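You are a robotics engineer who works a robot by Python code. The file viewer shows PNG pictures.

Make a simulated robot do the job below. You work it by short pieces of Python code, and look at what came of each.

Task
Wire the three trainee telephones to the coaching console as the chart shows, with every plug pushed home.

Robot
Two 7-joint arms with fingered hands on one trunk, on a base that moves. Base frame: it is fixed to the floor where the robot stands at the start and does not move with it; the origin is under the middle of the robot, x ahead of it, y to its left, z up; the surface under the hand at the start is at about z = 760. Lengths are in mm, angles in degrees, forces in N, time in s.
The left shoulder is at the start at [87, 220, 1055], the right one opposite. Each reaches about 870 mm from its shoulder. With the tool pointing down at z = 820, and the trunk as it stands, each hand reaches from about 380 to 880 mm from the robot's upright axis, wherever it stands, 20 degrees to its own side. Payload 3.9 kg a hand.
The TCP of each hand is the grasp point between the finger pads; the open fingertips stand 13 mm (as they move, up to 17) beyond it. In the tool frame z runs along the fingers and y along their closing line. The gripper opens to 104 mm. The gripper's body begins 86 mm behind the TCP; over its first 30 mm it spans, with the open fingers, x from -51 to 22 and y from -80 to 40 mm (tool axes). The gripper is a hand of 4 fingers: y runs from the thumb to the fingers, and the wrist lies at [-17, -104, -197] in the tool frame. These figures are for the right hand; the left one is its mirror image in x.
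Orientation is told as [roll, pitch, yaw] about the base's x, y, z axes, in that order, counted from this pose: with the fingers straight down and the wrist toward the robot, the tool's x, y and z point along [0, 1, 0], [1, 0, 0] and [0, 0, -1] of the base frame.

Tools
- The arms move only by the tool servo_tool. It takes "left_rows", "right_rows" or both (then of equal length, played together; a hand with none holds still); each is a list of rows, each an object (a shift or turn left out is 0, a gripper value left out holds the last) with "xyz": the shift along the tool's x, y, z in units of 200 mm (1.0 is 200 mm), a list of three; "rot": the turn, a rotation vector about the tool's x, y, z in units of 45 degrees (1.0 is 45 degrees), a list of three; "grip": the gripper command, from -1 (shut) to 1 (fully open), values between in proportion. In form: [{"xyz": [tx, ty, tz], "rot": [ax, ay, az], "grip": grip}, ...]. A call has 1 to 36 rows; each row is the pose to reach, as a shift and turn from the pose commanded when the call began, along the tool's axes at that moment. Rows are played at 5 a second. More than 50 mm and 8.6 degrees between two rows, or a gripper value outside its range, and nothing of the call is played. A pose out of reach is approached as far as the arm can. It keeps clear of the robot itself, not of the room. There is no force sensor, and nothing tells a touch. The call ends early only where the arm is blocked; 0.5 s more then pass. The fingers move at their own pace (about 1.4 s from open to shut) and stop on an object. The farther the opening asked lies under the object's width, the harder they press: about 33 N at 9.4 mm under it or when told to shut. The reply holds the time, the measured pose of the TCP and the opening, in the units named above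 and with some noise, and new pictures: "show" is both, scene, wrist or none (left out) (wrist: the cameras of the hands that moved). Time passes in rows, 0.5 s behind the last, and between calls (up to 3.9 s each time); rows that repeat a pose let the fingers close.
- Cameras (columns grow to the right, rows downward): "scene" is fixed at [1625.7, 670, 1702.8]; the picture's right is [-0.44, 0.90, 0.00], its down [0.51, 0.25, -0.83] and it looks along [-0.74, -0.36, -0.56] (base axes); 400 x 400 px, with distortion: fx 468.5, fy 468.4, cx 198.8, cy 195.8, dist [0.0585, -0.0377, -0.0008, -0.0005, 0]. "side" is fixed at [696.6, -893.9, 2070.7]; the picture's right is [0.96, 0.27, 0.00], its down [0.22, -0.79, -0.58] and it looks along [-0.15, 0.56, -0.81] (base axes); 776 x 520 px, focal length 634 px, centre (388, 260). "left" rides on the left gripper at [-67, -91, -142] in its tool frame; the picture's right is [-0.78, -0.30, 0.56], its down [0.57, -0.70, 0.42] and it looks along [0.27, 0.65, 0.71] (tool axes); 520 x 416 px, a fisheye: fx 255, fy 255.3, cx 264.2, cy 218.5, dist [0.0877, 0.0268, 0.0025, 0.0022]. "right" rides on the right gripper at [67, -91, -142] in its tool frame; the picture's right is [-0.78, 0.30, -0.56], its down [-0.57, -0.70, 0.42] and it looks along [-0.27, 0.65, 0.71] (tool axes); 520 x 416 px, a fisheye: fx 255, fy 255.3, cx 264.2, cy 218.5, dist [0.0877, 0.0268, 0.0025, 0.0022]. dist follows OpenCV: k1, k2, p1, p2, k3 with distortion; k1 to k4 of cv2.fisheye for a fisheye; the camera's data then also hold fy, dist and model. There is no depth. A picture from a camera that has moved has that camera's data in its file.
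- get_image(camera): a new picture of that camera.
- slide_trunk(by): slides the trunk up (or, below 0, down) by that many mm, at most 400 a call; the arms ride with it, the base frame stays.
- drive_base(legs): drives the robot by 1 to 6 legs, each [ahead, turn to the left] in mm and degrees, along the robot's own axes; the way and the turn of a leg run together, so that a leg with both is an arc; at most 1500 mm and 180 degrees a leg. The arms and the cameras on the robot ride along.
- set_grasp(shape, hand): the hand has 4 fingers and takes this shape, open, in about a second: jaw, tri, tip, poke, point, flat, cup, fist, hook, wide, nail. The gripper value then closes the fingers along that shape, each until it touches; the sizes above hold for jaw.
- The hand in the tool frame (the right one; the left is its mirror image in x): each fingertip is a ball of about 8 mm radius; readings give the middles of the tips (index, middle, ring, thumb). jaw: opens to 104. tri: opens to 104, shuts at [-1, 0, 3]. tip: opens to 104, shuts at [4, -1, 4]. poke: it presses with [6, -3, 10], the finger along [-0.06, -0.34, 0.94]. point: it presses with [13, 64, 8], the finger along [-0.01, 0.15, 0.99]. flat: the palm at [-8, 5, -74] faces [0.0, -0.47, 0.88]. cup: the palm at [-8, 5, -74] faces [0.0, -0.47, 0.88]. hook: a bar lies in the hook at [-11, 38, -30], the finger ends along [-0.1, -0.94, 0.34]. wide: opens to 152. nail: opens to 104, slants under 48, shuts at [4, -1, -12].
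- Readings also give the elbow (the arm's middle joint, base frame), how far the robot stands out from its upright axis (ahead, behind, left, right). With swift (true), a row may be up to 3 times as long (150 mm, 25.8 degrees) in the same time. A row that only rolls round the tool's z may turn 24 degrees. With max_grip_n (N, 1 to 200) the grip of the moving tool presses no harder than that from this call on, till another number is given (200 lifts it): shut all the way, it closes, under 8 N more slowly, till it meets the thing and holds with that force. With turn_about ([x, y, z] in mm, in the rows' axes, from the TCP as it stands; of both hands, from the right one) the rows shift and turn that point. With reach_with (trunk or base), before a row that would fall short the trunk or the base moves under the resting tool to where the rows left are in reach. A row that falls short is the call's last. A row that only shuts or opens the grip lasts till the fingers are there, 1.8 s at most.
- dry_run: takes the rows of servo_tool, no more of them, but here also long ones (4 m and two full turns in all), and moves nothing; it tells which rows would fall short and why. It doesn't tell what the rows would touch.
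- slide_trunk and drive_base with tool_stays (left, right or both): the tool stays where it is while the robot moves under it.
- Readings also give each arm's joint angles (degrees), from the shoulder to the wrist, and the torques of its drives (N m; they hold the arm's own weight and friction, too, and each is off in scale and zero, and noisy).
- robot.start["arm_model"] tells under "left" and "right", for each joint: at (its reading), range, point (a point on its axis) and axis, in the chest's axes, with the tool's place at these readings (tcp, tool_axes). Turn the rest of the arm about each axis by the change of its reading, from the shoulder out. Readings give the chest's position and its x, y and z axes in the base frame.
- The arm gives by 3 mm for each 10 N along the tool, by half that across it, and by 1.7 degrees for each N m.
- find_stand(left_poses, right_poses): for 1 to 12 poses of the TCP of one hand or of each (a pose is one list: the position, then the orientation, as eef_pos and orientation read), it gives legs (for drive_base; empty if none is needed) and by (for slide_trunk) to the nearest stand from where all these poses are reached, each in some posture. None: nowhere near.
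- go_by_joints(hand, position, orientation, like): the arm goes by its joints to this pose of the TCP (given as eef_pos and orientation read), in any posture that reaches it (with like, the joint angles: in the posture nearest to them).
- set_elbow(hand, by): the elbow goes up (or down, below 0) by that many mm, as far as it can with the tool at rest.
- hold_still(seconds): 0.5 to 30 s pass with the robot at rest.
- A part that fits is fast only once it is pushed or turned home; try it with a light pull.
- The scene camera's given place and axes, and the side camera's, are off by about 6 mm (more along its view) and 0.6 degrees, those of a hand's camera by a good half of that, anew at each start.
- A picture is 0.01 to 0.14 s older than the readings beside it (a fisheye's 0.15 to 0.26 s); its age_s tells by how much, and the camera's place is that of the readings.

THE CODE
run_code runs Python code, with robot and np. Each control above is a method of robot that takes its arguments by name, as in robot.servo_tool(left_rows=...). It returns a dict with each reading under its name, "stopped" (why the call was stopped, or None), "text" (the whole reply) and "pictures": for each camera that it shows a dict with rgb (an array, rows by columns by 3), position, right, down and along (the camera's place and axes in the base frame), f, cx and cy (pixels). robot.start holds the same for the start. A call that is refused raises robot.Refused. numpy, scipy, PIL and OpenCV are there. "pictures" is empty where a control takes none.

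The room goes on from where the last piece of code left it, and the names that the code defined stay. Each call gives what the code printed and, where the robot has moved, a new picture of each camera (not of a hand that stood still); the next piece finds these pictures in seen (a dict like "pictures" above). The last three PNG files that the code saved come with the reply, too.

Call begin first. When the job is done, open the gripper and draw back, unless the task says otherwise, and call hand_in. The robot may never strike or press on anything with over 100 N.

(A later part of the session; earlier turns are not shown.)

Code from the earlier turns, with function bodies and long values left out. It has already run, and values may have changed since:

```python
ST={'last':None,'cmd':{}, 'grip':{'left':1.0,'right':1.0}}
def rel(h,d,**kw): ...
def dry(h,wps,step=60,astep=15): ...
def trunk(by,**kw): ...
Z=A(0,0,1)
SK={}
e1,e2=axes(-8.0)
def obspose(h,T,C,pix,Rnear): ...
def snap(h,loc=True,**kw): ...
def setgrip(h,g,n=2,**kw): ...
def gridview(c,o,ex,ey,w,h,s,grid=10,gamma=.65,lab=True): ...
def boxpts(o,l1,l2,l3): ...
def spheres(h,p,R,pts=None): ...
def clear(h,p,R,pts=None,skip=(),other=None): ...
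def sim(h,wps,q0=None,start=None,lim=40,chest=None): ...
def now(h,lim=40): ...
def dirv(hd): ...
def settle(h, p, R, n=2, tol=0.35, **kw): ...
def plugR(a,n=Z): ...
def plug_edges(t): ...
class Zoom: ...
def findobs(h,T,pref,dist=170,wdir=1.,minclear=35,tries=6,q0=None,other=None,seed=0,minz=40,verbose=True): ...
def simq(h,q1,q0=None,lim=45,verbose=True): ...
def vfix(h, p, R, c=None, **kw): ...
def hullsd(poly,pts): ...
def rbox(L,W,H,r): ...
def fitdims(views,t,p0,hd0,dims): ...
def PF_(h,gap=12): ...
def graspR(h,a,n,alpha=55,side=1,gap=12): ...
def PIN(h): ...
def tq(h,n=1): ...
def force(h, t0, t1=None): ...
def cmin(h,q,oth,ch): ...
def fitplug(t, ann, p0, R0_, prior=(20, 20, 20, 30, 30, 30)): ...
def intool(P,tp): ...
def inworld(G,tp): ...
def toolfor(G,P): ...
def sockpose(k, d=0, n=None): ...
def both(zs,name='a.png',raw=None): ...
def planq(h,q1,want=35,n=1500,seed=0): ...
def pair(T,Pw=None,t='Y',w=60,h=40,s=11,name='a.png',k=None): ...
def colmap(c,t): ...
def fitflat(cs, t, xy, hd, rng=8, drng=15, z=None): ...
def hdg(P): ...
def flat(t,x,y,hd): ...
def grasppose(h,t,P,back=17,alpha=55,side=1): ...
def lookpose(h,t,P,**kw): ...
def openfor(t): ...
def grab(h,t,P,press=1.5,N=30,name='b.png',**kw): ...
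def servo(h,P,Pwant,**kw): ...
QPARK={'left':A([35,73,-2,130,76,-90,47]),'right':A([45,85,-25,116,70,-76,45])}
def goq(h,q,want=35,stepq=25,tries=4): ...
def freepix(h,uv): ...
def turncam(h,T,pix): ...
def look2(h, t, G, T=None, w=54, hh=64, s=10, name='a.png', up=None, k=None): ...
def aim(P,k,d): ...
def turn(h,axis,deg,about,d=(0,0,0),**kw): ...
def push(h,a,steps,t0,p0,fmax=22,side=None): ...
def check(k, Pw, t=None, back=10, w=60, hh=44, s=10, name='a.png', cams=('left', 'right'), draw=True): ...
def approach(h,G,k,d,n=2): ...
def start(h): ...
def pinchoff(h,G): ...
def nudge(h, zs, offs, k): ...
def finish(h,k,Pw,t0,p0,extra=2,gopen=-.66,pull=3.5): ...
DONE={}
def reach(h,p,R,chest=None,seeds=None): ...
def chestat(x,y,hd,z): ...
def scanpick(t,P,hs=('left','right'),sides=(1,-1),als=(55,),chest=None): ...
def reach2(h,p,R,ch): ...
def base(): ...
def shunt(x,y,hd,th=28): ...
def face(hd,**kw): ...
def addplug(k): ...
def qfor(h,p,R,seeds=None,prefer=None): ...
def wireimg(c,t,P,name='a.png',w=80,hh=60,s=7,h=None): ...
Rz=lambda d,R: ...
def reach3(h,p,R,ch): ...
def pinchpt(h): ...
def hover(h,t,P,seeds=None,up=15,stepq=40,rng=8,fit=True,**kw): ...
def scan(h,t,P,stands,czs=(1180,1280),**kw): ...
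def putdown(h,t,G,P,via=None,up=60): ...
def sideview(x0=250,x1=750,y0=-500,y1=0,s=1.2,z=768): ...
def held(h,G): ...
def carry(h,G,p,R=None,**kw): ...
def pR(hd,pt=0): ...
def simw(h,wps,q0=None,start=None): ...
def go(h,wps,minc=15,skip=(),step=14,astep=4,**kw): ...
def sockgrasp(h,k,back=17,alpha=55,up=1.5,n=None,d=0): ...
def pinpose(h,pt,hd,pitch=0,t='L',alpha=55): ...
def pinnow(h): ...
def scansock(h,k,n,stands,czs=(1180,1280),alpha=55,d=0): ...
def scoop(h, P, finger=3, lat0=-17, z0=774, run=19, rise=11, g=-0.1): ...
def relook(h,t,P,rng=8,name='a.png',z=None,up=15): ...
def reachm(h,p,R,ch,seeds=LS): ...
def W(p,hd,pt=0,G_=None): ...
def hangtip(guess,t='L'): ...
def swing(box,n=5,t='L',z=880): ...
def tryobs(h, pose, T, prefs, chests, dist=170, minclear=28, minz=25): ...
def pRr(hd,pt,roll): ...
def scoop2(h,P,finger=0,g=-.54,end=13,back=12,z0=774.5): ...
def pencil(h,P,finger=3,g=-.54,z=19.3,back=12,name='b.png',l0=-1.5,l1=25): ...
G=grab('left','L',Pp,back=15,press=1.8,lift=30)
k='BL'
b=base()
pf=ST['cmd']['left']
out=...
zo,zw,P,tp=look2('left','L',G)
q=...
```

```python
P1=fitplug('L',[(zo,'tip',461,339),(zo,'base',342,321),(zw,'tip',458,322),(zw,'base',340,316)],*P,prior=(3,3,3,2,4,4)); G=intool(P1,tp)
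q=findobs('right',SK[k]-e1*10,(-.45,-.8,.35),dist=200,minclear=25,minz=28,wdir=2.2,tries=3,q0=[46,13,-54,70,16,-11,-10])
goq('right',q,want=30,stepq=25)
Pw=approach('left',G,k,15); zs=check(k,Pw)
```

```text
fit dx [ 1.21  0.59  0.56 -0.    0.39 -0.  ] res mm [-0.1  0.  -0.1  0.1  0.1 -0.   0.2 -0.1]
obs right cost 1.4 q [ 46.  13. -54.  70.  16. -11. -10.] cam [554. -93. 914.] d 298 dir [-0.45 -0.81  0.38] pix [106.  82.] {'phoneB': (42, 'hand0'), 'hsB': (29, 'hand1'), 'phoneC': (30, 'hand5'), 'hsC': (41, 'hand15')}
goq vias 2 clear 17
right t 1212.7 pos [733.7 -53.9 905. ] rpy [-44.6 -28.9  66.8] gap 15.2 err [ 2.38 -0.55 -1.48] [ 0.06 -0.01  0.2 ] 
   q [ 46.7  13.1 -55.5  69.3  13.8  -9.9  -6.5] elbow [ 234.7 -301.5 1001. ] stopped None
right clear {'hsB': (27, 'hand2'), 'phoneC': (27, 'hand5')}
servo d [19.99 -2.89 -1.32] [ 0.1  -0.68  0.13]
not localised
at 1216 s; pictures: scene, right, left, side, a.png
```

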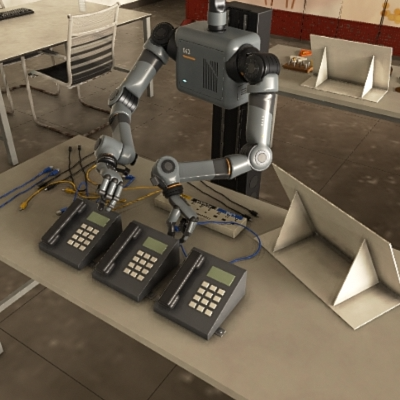

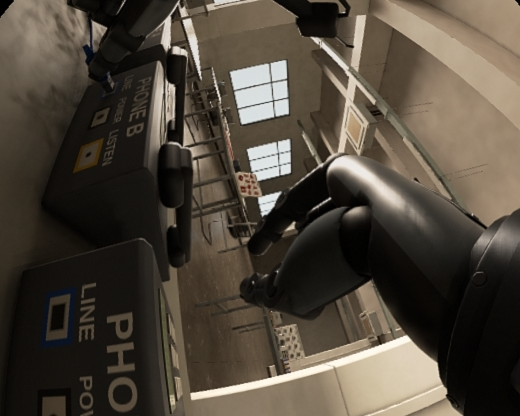

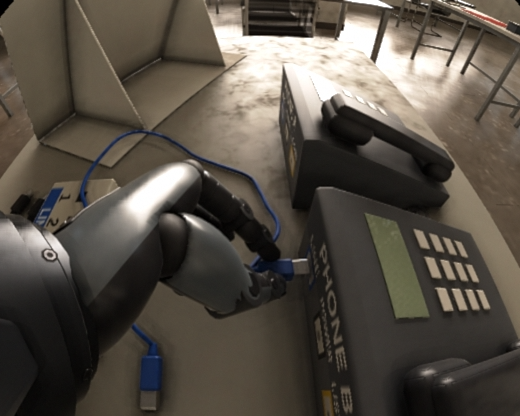

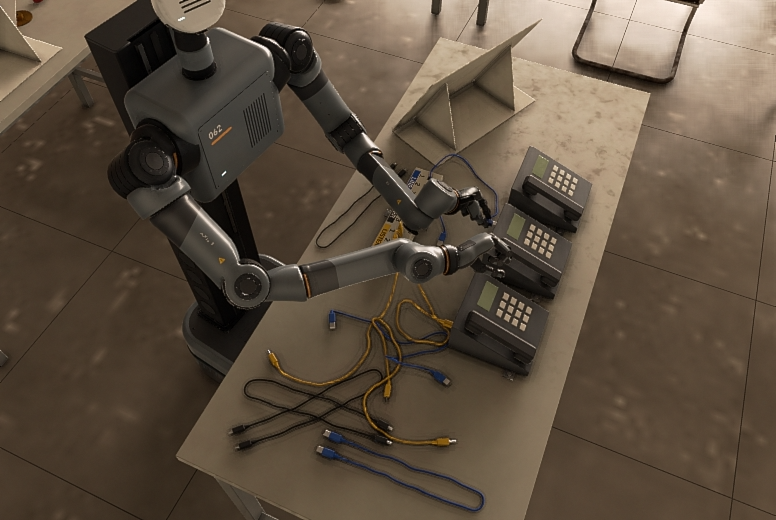

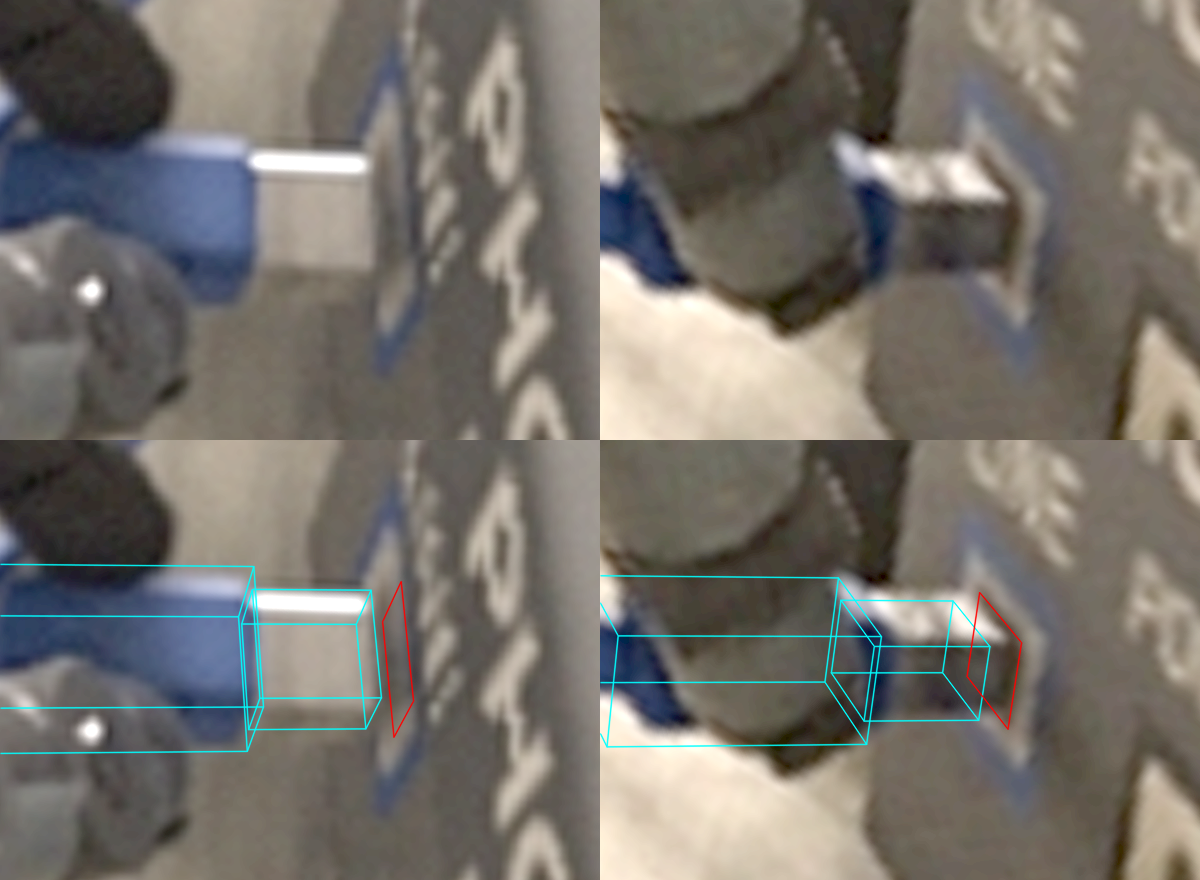

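```python
nudge('left',zs,[5,-5],k); zs=check(k,Pw)
t0,p0=start('left'); push('left',e1,[2.5,2.5],t0,p0,fmax=8)
check(k,aim(Pw,k,10),name='b.png');
```

```text
nudge [ 0.14  0.98 -0.98]
cmd 2.5 meas 2.8 side [-0.1 -0.8 -0.3] F [ 0.  0. -0.] gap 6.7
cmd 5.0 meas 5.5 side [0.1 0.4 1.4] F [-2.  1.  0.] gap 7.1
at 1221 s; pictures: scene, left, side, a.png, b.png
```

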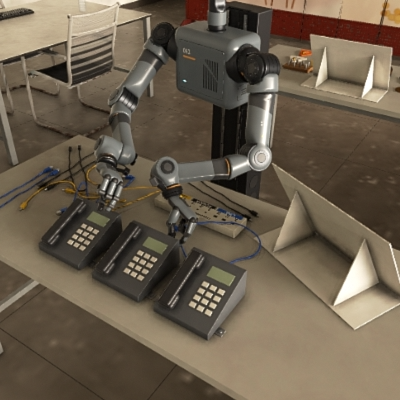

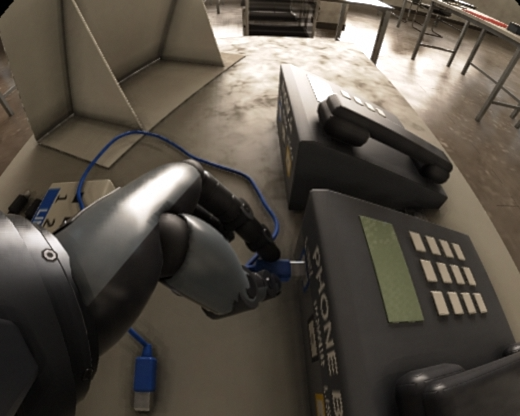

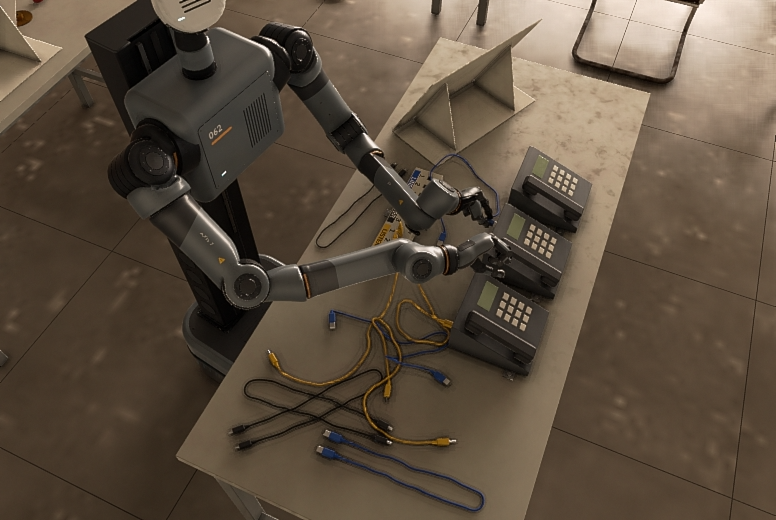

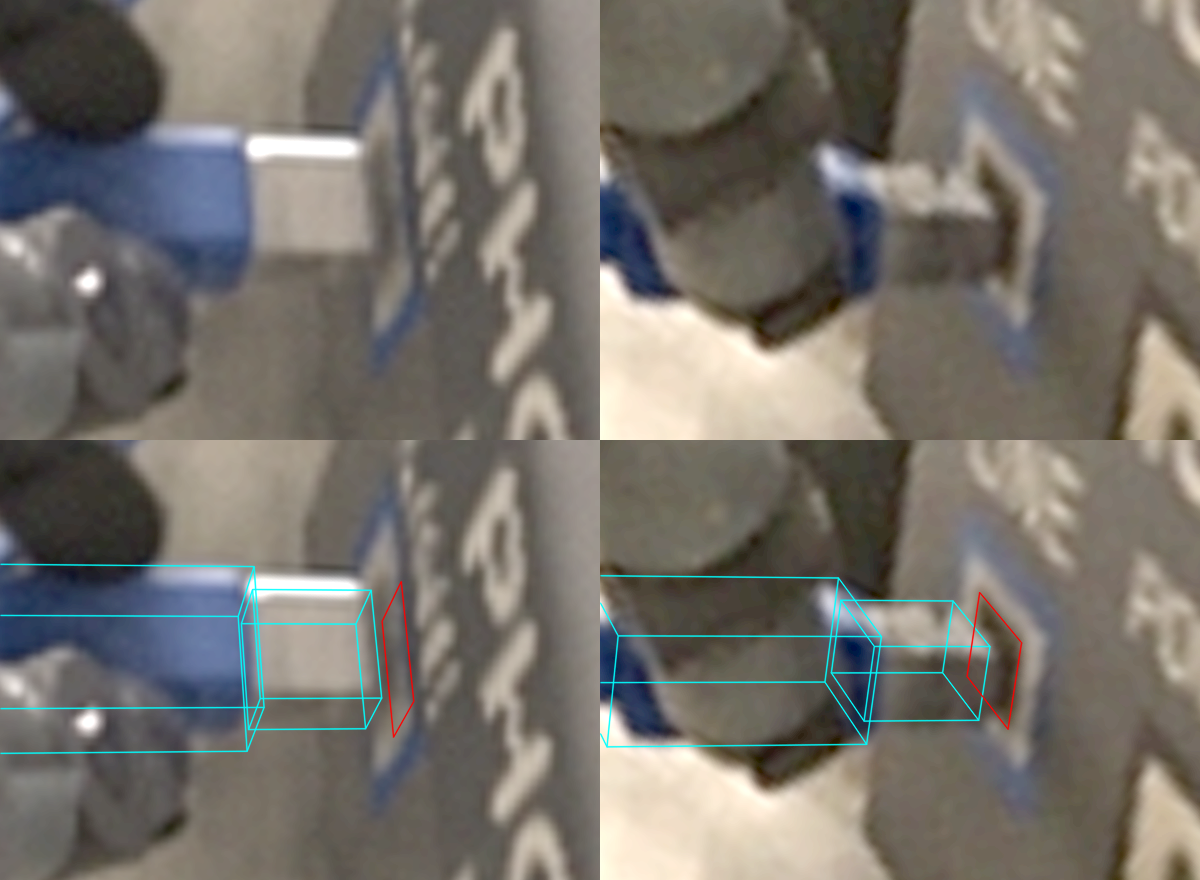

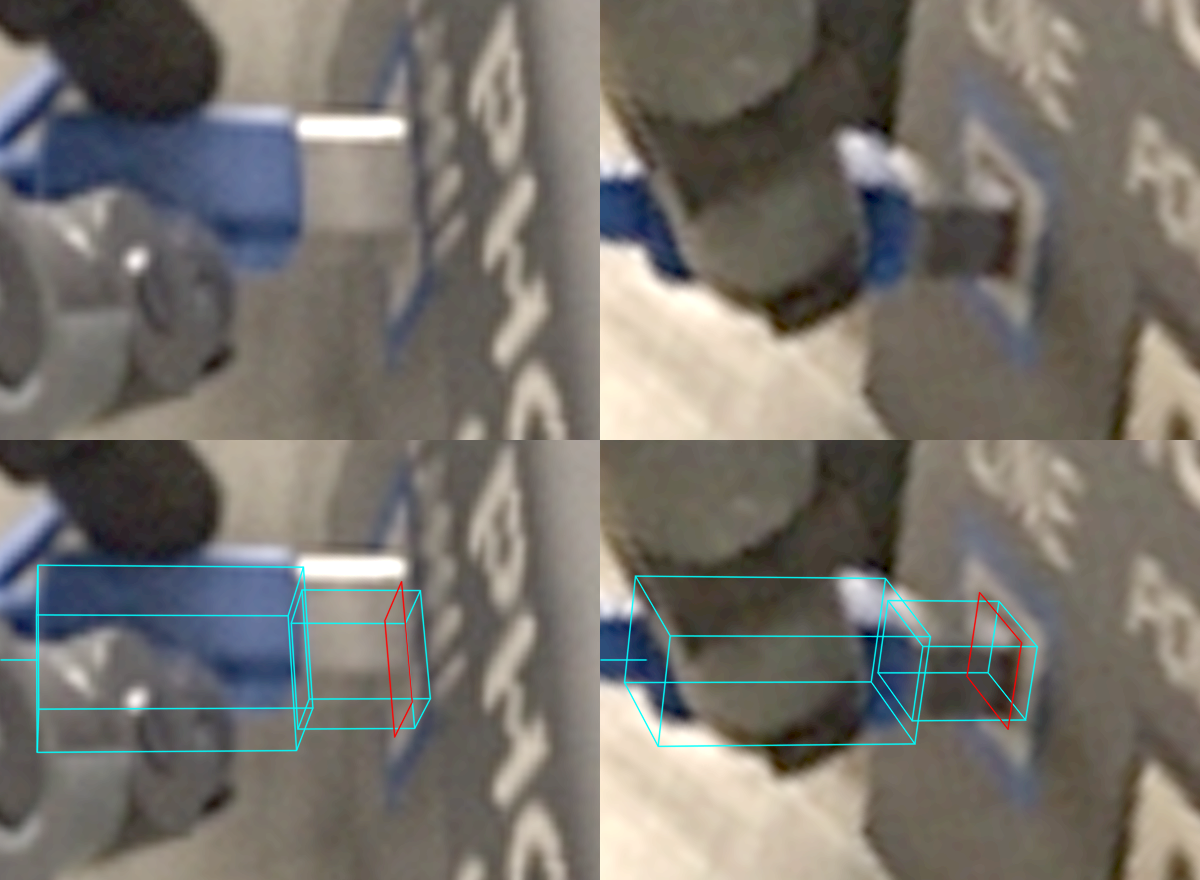

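```python
push('left',e1,[2,2],t0,p0,fmax=7)
zs=check(k,aim(Pw,k,7),draw=False,w=50,hh=40,s=14)
```

```text
cmd 7.0 meas 6.3 side [0.1 0.7 1.2] F [-4.  4.  1.] gap 6.0
cmd 9.0 meas 8.2 side [0.1 0.5 2.1] F [-6.  4.  1.] gap 6.1
at 1223 s; pictures: scene, left, side, a.png
```

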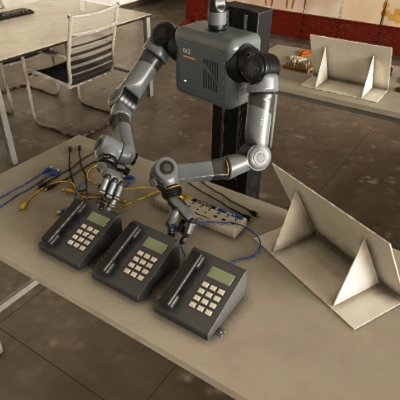

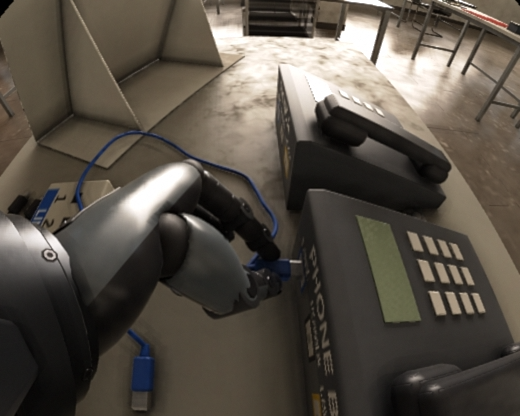

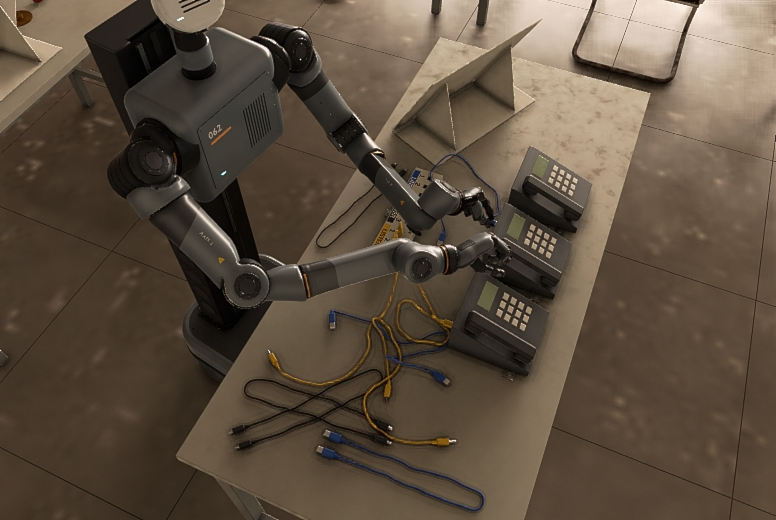

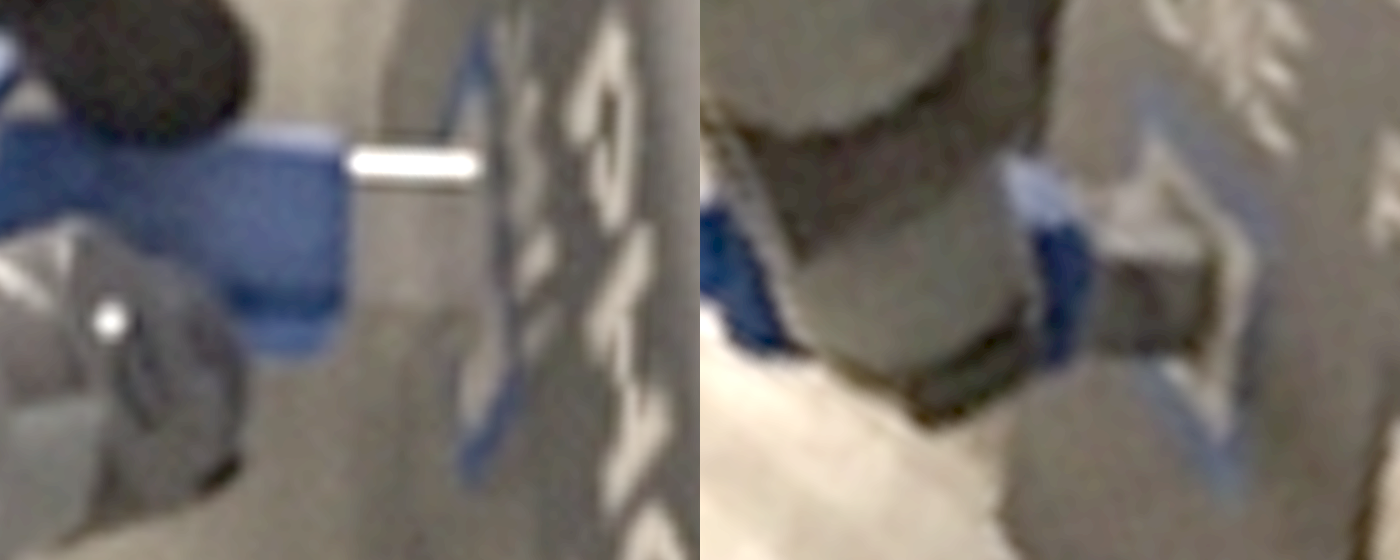

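```python
push('left',e1,[2.5,2.5,2.5,2.5],t0,p0,fmax=14,side=-Z*.12)
zs=check(k,aim(Pw,k,3),draw=False,w=50,hh=40,s=14)
```

```text
cmd 11.5 meas 10.3 side [0.1 0.5 0.8] F [-6.  2.  1.] gap 6.0
cmd 14.0 meas 12.1 side [0.1 0.6 0.9] F [-9.  4.  1.] gap 6.0
cmd 16.5 meas 12.6 side [-0.  -0.4 -0.4] F [-12.   4.   2.] gap 6.1
cmd 19.0 meas 15.0 side [ 0.1  0.6 -0.4] F [-10.   2.   1.] gap 6.5
at 1228 s; pictures: scene, left, side, a.png
```

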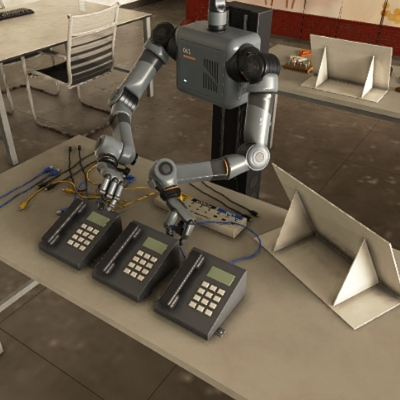

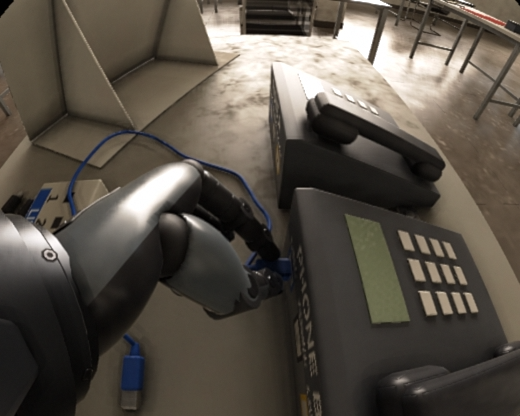

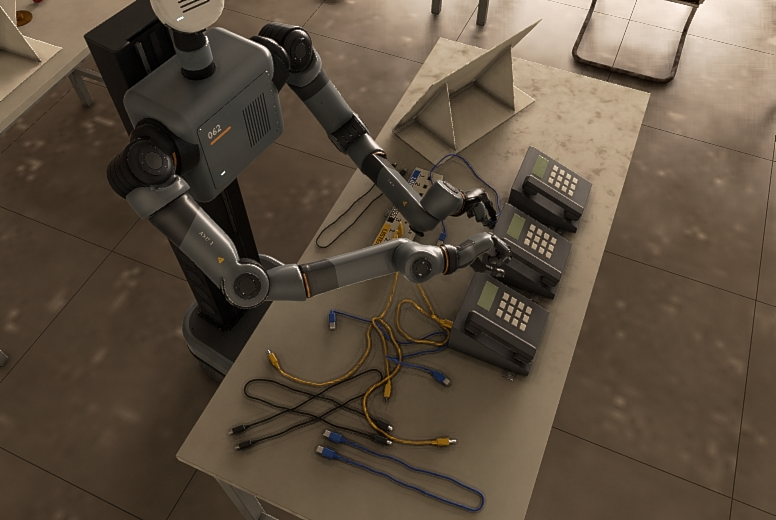

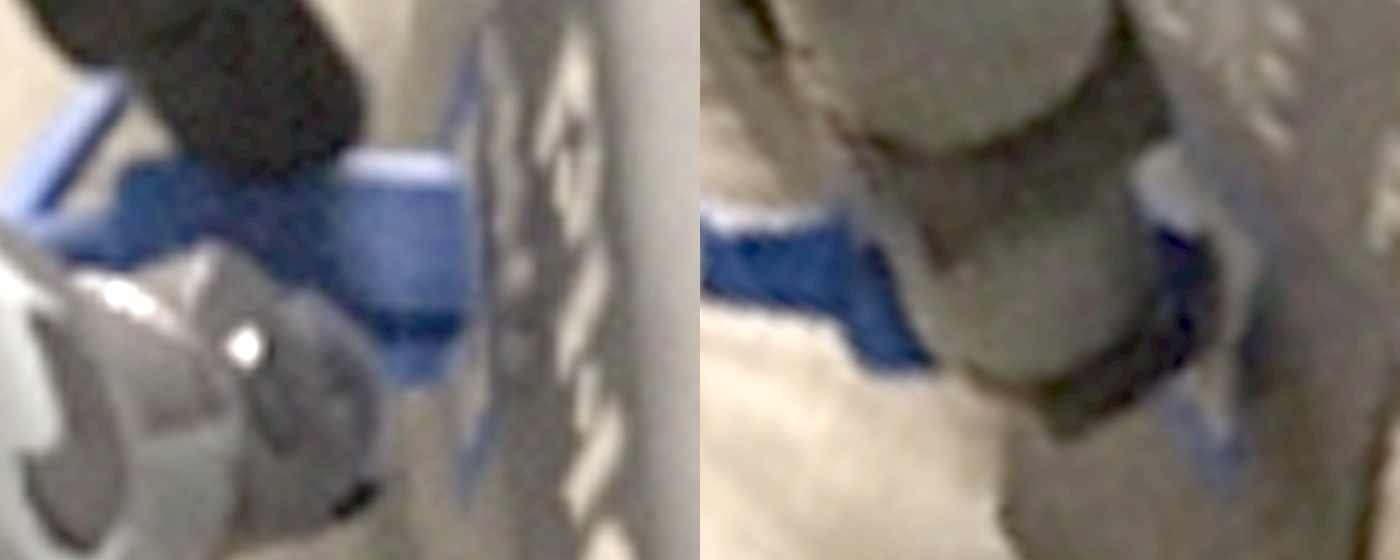

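```python
finish('left',k,Pw,t0,p0,extra=2,pull=2,gopen=-.58)
zs=check(k,aim(Pw,k,0))
DONE[k]='B1'; addplug(k)
```

```text
cmd 21.0 meas 15.4 side [ 0.1  0.4 -0.4] F [-15.   3.   1.] gap 6.6
pull 5.1 N, hand back 1.6
open 22.8
at 1238 s; pictures: scene, left, side, a.png
```

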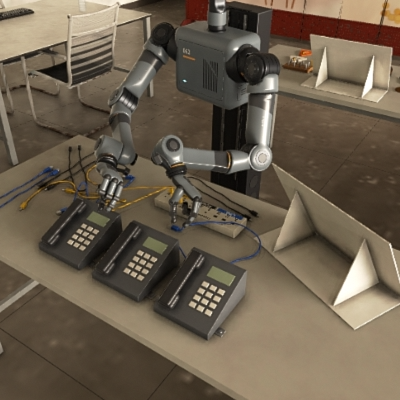

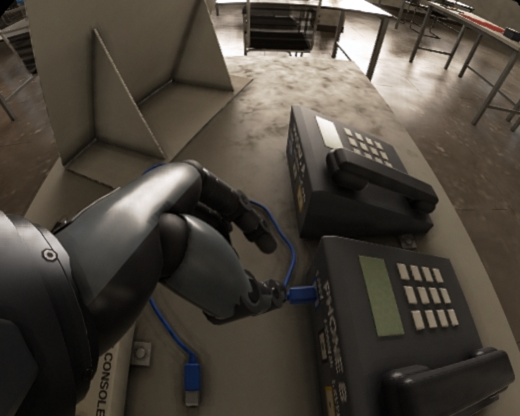

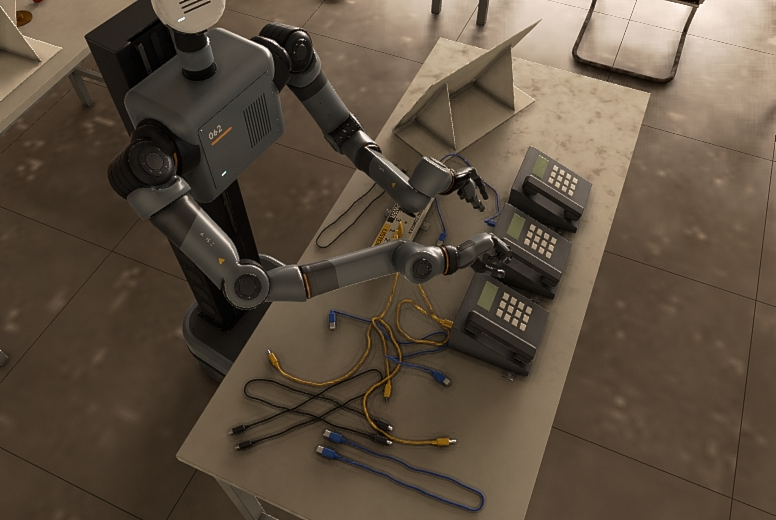

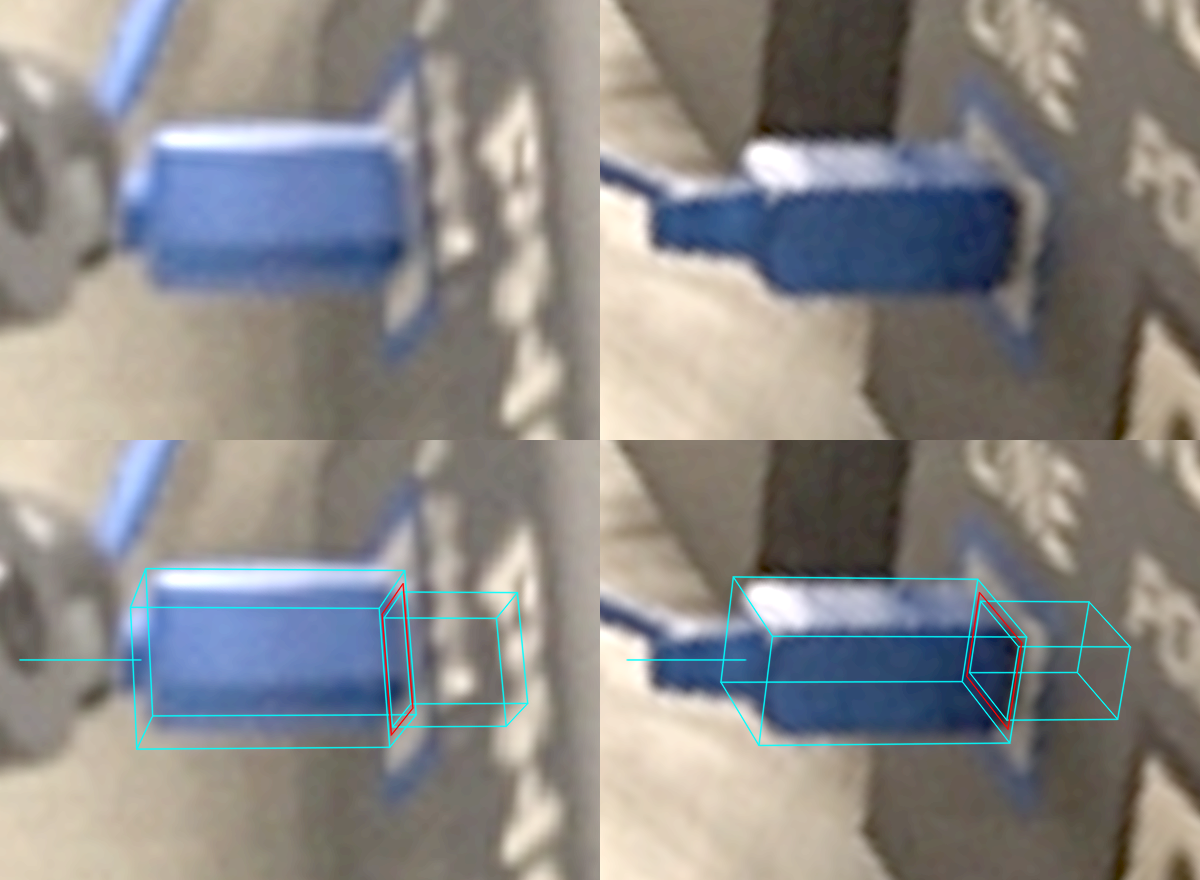

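```python
rel('right',(-40,-40,70),quiet=True); goq('right',QPARK['right'],stepq=35)
rel('left',(-20,0,30),quiet=True); trunk(110)
Pq,c=hover('left','L',flat('L',565,78,-92),seeds=[[-10,44,-30,101,7,-29,97]],up=10,alpha=50)
Gq=intool(Pq,grasppose('left','L',Pq,back=15,alpha=50)); pf=toolfor(Gq,sockpose('KL3',0,n=-e1))
print({kk:v for kk,v in clear('left',*grasppose('left','L',Pq,back=15,alpha=50)).items() if v[0]<40},{kk:v for kk,v in clear('left',*pf).items() if v[0]<60})
```

```text
goq vias 0 clear 35
right t 1242.9 pos [ 486.7 -478.2 1136.7] rpy [ -0.4  -3.9 -19.8] gap 15.2 err [ 0.17 -0.14  1.43] [-0.13 -0.05  0.12] 
   q [ 44.   83.9 -23.4 116.   69.1 -76.9  44.6] elbow [  49.1 -514.6 1197.6] stopped None
right clear {}
trunk [12.9, 10.8, 1291.2] None
qfor [-15.  69. -25. 119.  21. -27. 101.] margin 25
goq vias 0 clear 20
left t 1250.3 pos [566.8 141.3 907.3] rpy [-39.1   8.2  11.7] gap 24.1 err [ 0.48 -0.01  0.27] [ 0.24 -0.04  0.02] 
   q [-15.6  67.1 -23.7 119.4  22.  -28.8  98.3] elbow [ 195.   461.  1168.8] stopped None
left clear {}
left clear {'console': (28, 'hand6')}
loc left ['KL2', 'KL3', 'KP1', 'AL', 'AP', 'AY', 'BL', 'BP', 'BY', 'CL', 'CP'] shift [-0.84 -0.68  0.94] [-0.03  0.08  0.04] rms 0.22
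flat fit [567.12  80.09 -96.18] score 0.80
{'console': (16, 'hand7'), 'plugKY1': (32, 'hand5'), 'plugBL': (30, 'hand2'), 'table': (8, 'hand11')} {'chart': (36, 'hand17'), 'console': (5, 'hand5'), 'table': (48, 'hand6')}
at 1252 s; pictures: scene, right, left, side, a.png
```

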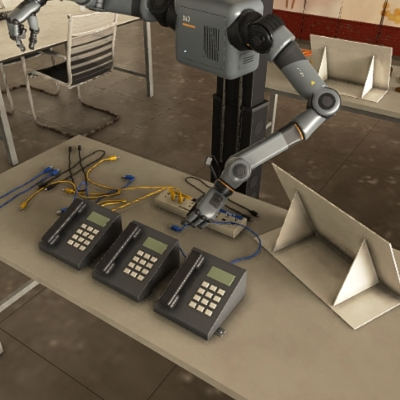

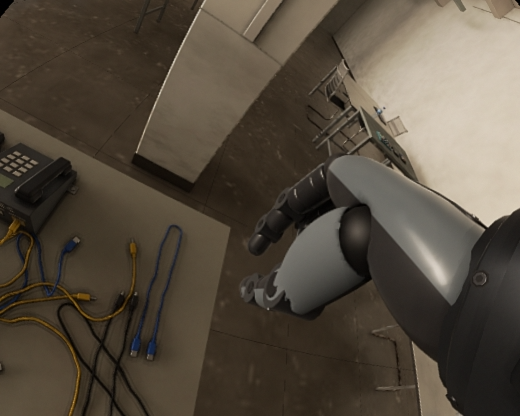

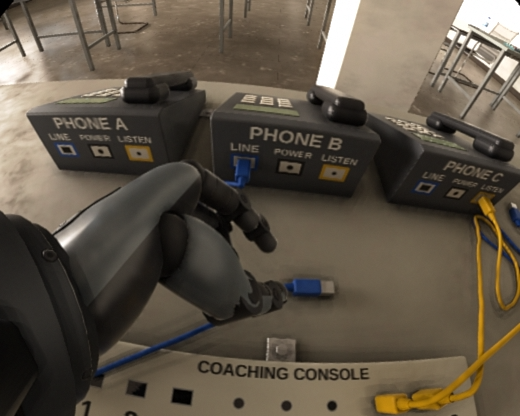

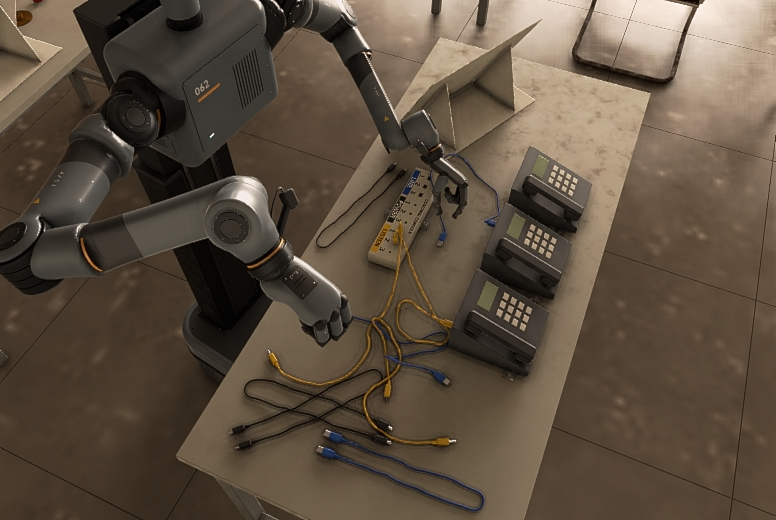

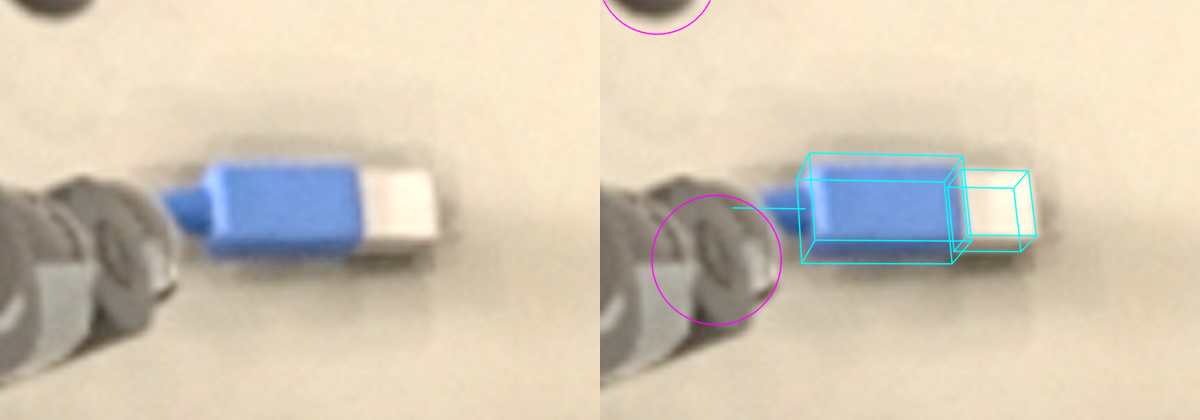

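```python
Pq=(Pq[0],plugR(dirv(-95.3)))
setgrip('left',-.58,n=2)
G=grab('left','L',Pq,back=15.5,press=1.8,lift=40,alpha=51)
k='KL3'
wps=[W((575,70,880),-100,-5),W((560,60,940),-140,-35),W((520,100,950),-175,-65),W((490,170,910),-188,-90),toolfor(G,sockpose(k,45,n=-e1))]
print(simw('left',wps)); dry('left',wps);
```

```text
vfix d [  2.33 -36.04 -23.45] [ 0.76 -0.04 -3.44]
vfix d [  0.72  -1.17 -16.42] [0.06 0.17 0.08]
vfix d [ 0.11 -0.67 -7.53] [0.07 0.14 0.07]
F [ 1.51 -0.21  1.26]
tool off [-0.27 -0.41 -0.2 ]
gaps 9.3 8.8 8.6
(array([-39.81,  30.91,  -0.03, 103.29, -58.34,  33.68,  21.61]), np.float64(5.202544997793187e-13), 11.43730447078218, {'chart': (38, 'fore'), 'console': (45, 'hand5'), 'phoneA': (74, 'hand13'), 'hsA': (87, 'hand14'), 'phoneB': (64, 'hand2'), 'hsB': (75, 'hand11'), 'phoneC': (80, 'hand1'), 'hsC': (168, 'hand4'), 'plugKY2': (53, 'hand5'), 'plugCY': (186, 'hand2'), 'plugKY1': (30, 'hand5'), 'plugBL': (39, 'hand9'), 'table': (78, 'hand11'), 'other': (328, 'upper/upper')})
14 every row is in reach
left fingertips at the last pose, as now bent (base frame): [[479.0, 187.0, 853.0], [445.0, 210.0, 903.0], [452.0, 216.0, 921.0], [484.0, 211.0, 857.0]]
at 1264 s; pictures: scene, left, side, b.png
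```

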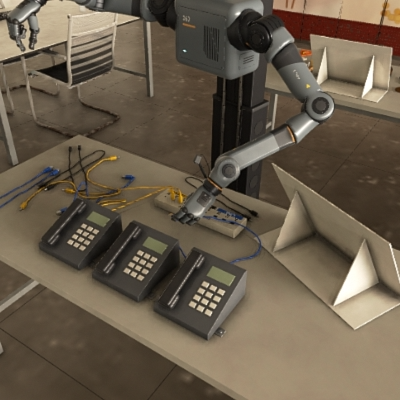

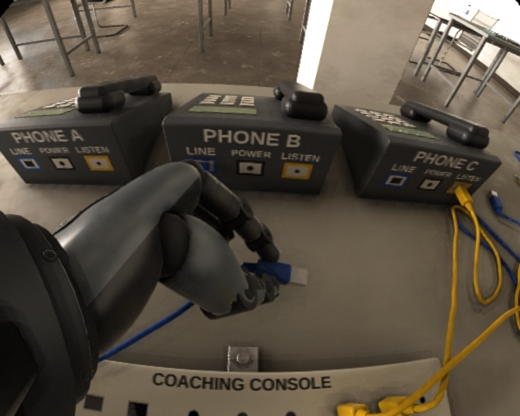

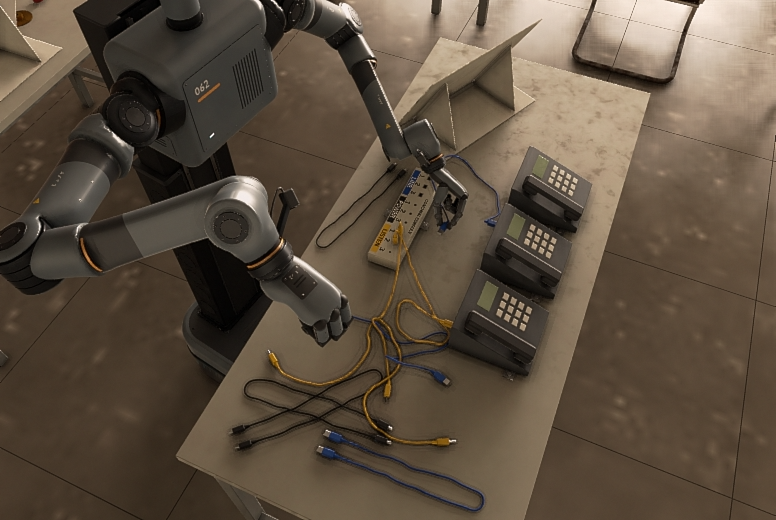

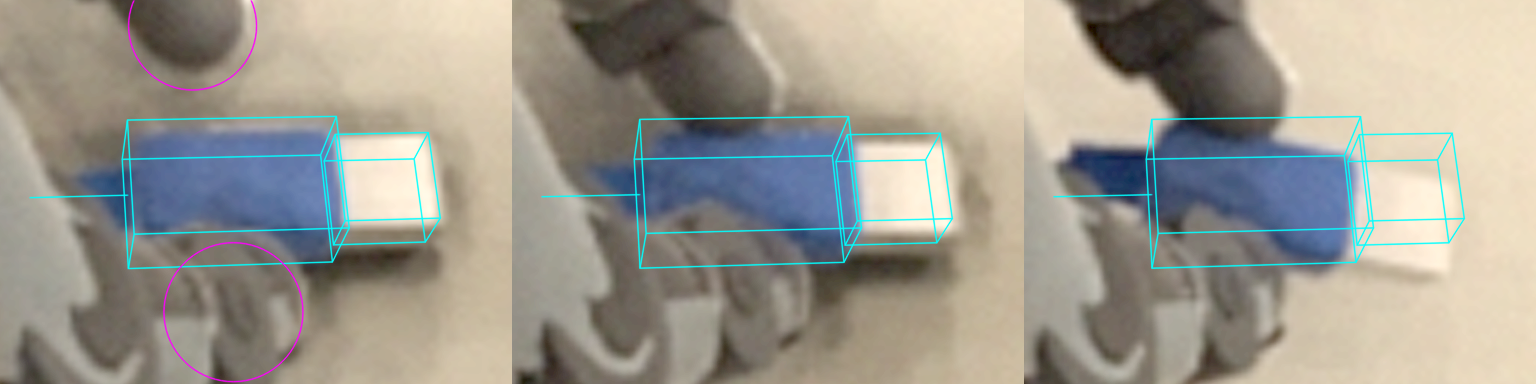

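```python
for w in wps:
    go('left',[w],step=12,astep=4,minc=25,skip=('plugKY',),quiet=True); now('left',70); print('   ',ST['last']['left_joint angles'],ST['last']['left_elbow'],ST['last']['left_finger_gap'])
T=SK[k]+Z*25
for pref in ((.2,-.85,.45),(.6,-.6,.5)):
    q=findobs('right',T,pref,dist=170,minclear=28,minz=28,wdir=1.5)
```

```text
sim left err 0 margin 29 [ -1.  64. -37. 115.  23. -34.  92.] {'plugKY1': (30, 'hand5')}
left clear {'chart': (44, 'fore'), 'phoneB': (63, 'hand2'), 'plugKY2': (55, 'hand5'), 'plugKY1': (35, 'hand6'), 'plugBL': (68, 'hand0')}
    [-1.0, 63.9, -35.8, 115.0, 23.6, -34.0, 91.1] [240.6, 438.6, 1146.0] 8.6
sim left err 0 margin 18 [ 24.  79. -52. 126.  38. -42.  53.] {}
left clear {'chart': (47, 'fore')}
    [23.0, 79.5, -51.5, 125.6, 37.4, -41.2, 53.2] [308.6, 440.9, 1235.3] 8.6
sim left err 0 margin 11 [  4.  94. -47. 132.  -5. -18.  47.] {}
left clear {}
    [1.3, 92.4, -43.9, 132.9, -1.6, -19.6, 42.6] [254.4, 468.8, 1279.4] 8.6
sim left err 0 margin 16 [-43.  44.  -1. 117. -56.  22.  32.] {}
left clear {'chart': (58, 'hand17'), 'plugKY1': (68, 'hand1')}
    [-43.5, 48.8, -4.3, 118.2, -46.7, 18.0, 25.2] [49.8, 442.7, 1149.0] 7.7
sim left err 0 margin 24 [-40.  38.  -5. 105. -47.  28.  15.] {}
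left clear {'chart': (39, 'hand17'), 'console': (51, 'hand5')}
    [-40.6, 39.0, -5.6, 105.4, -45.0, 27.0, 13.7] [36.3, 410.7, 1112.1] 7.7
obs right cost 2.3 q [ 26.  14. -51.  93. 102. -67. 151.] cam [490. -36. 949.] d 267 dir [ 0.02 -0.87  0.49] pix [124. 124.] {'other': (38, 'hand1/hand4')}
obs right cost 2.2 q [ 62.  -6. -63.  39. 121. -97. 102.] cam [587.  39. 972.] d 243 dir [ 0.43 -0.65  0.63] pix [149. 101.] {'plugKY2': (33, 'hand4'), 'plugKY1': (33, 'hand4'), 'other': (38, 'hand0/hand4')}
at 1275 s; pictures: scene, left, side
```

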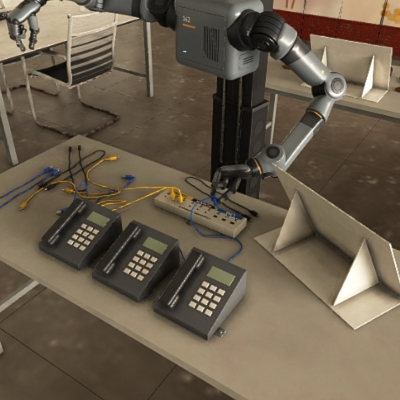

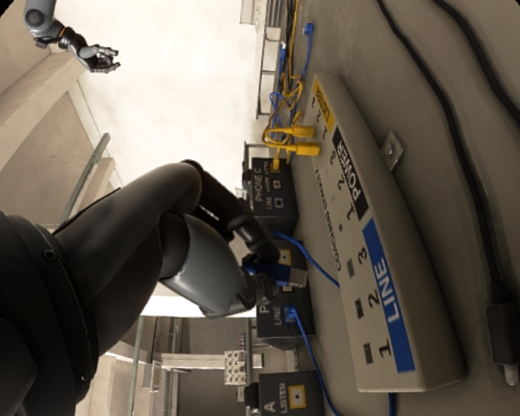

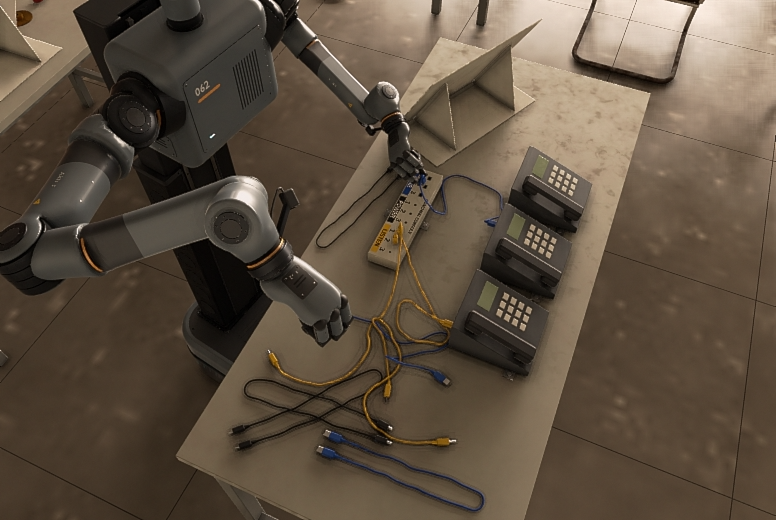

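```python
go('left',[toolfor(G,sockpose(k,30,n=-e1))],step=8,quiet=True)
b=base(); pf=ST['cmd']['left']
out=tryobs('left',pf,SK[k]+Z*18,[(.45,-.75,.4)],[(b[0],b[1],-17,1291),(b[0],b[1],0,1200),(b[0],b[1],12,1250)],dist=150,minclear=22,minz=25)
```

```text
sim left err 0 margin 27 [-39.  37.  -6. 102. -45.  28.  11.] {}
chest (np.float64(10.8), np.float64(12.6), -17, 1291) worker err 0 margin 28 [-38.  38.  -7. 102. -45.  28.  12.]
obs right cost 1.3 q [ 51.  -6. -53.  40. 124. -96. 116.] cam [558.  26. 914.] d 212 dir [ 0.35 -0.8   0.48] pix [120.  75.] {'plugKY2': (27, 'hand4'), 'plugKY1': (27, 'hand4'), 'other': (32, 'hand0/hand14')}
chest (np.float64(10.8), np.float64(12.6), 0, 1200) worker err 0 margin 33 [-16.  57. -23. 111. -55.  20.  38.]
obs right cost 2.3 q [ 46.  25. -60.  77.  82. -40.  29.] cam [544.  37. 958.] d 224 dir [ 0.27 -0.71  0.65] pix [115. 276.] {'console': (42, 'hand5'), 'phoneB': (27, 'hand14'), 'hsB': (41, 'hand14'), 'phoneC': (39, 'hand17'), 'plugKY2': (29, 'hand17'), 'plugKY1': (31, 'hand6'), 'plugBL': (27, 'hand2'), 'table': (29, 'hand11')}
chest (np.float64(10.8), np.float64(12.6), 12, 1250) worker err 0 margin 47 [  4.  48. -41.  97. -56.  23.  34.]
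obs right cost 2.3 q [ 29.  31. -45.  81.  74. -41.  26.] cam [543.  37. 958.] d 224 dir [ 0.26 -0.71  0.65] pix [114. 274.] {'console': (42, 'hand5'), 'phoneB': (27, 'hand14'), 'hsB': (41, 'hand14'), 'phoneC': (39, 'hand17'), 'plugKY2': (29, 'hand17'), 'plugKY1': (30, 'hand6'), 'plugBL': (27, 'hand2'), 'table': (29, 'hand11')}
at 1276 s; pictures: scene, left, side
```

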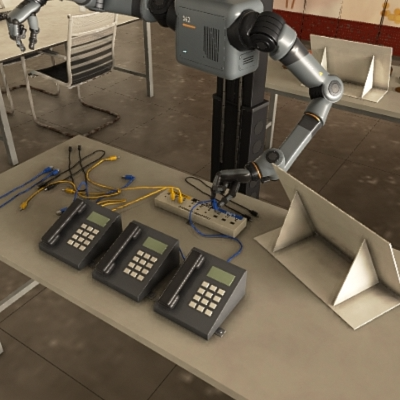

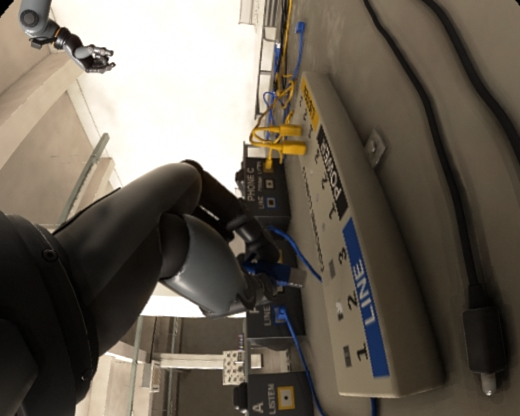

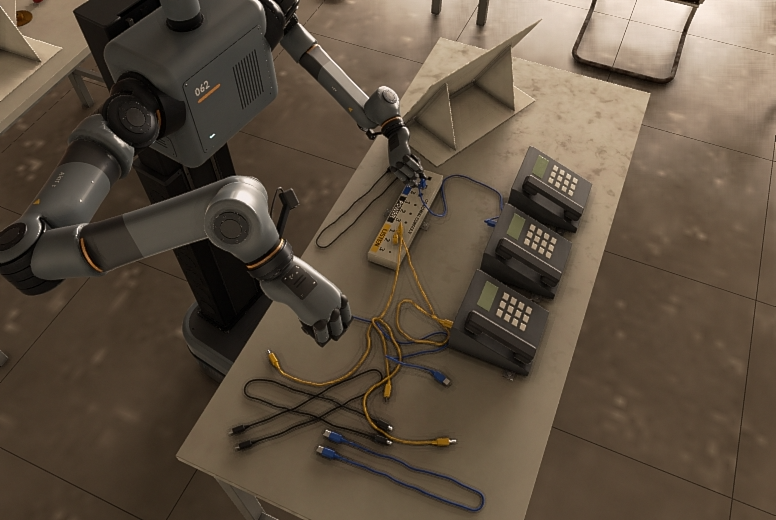

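```python
q=findobs('right',SK[k]+Z*18,(-.4,-.82,.38),dist=150,minclear=24,minz=25,wdir=1.6,tries=10)
goq('right',q,want=30,stepq=25)
zo,zw,P,tp=look2('left','L',G,T=SK[k]+Z*30)
```

```text
obs right cost 1.3 q [ 55.  11. -97.  75. -32. -32.  43.] cam [394.  29. 909.] d 213 dir [-0.42 -0.79  0.45] pix [188.  74.] {'plugKY2': (30, 'hand6'), 'plugKY1': (29, 'hand6'), 'other': (34, 'hand4/hand11')}
goq vias 2 clear 26
right t 1283.4 pos [562.8  88.7 888.8] rpy [-55.1  -5.6  78.8] gap 15.2 err [0.5  1.09 0.18] [-0.11 -0.13 -0.21] 
   q [ 53.7  11.5 -96.1  75.5 -32.4 -32.1  41.4] elbow [ 250.6 -285.2 1118.1] stopped None
right clear {'plugKY2': (29, 'hand6'), 'plugKY1': (29, 'hand6')}
loc left ['KL1', 'KL3', 'KP1', 'AY', 'CL', 'CP'] shift [ 1.91  1.12 -0.59] [ 0.07  0.03 -0.06] rms 0.31
loc right ['KL1', 'KL2', 'KL3', 'KP1', 'KP2', 'KP3', 'AL', 'AP', 'AY', 'BP', 'BY'] shift [1.41 0.53 0.71] [-0.05  0.02 -0.09] rms 0.09
pred right {'tip': [294.0, 415.0], 'base': [294.0, 307.0], 'rear': [296.0, 57.0], 'boot': [296.0, -47.0]}
pred left {'tip': [262.0, 419.0], 'base': [261.0, 304.0], 'rear': [260.0, 45.0], 'boot': [260.0, -59.0]}
at 1284 s; pictures: scene, right, side, a.png
```

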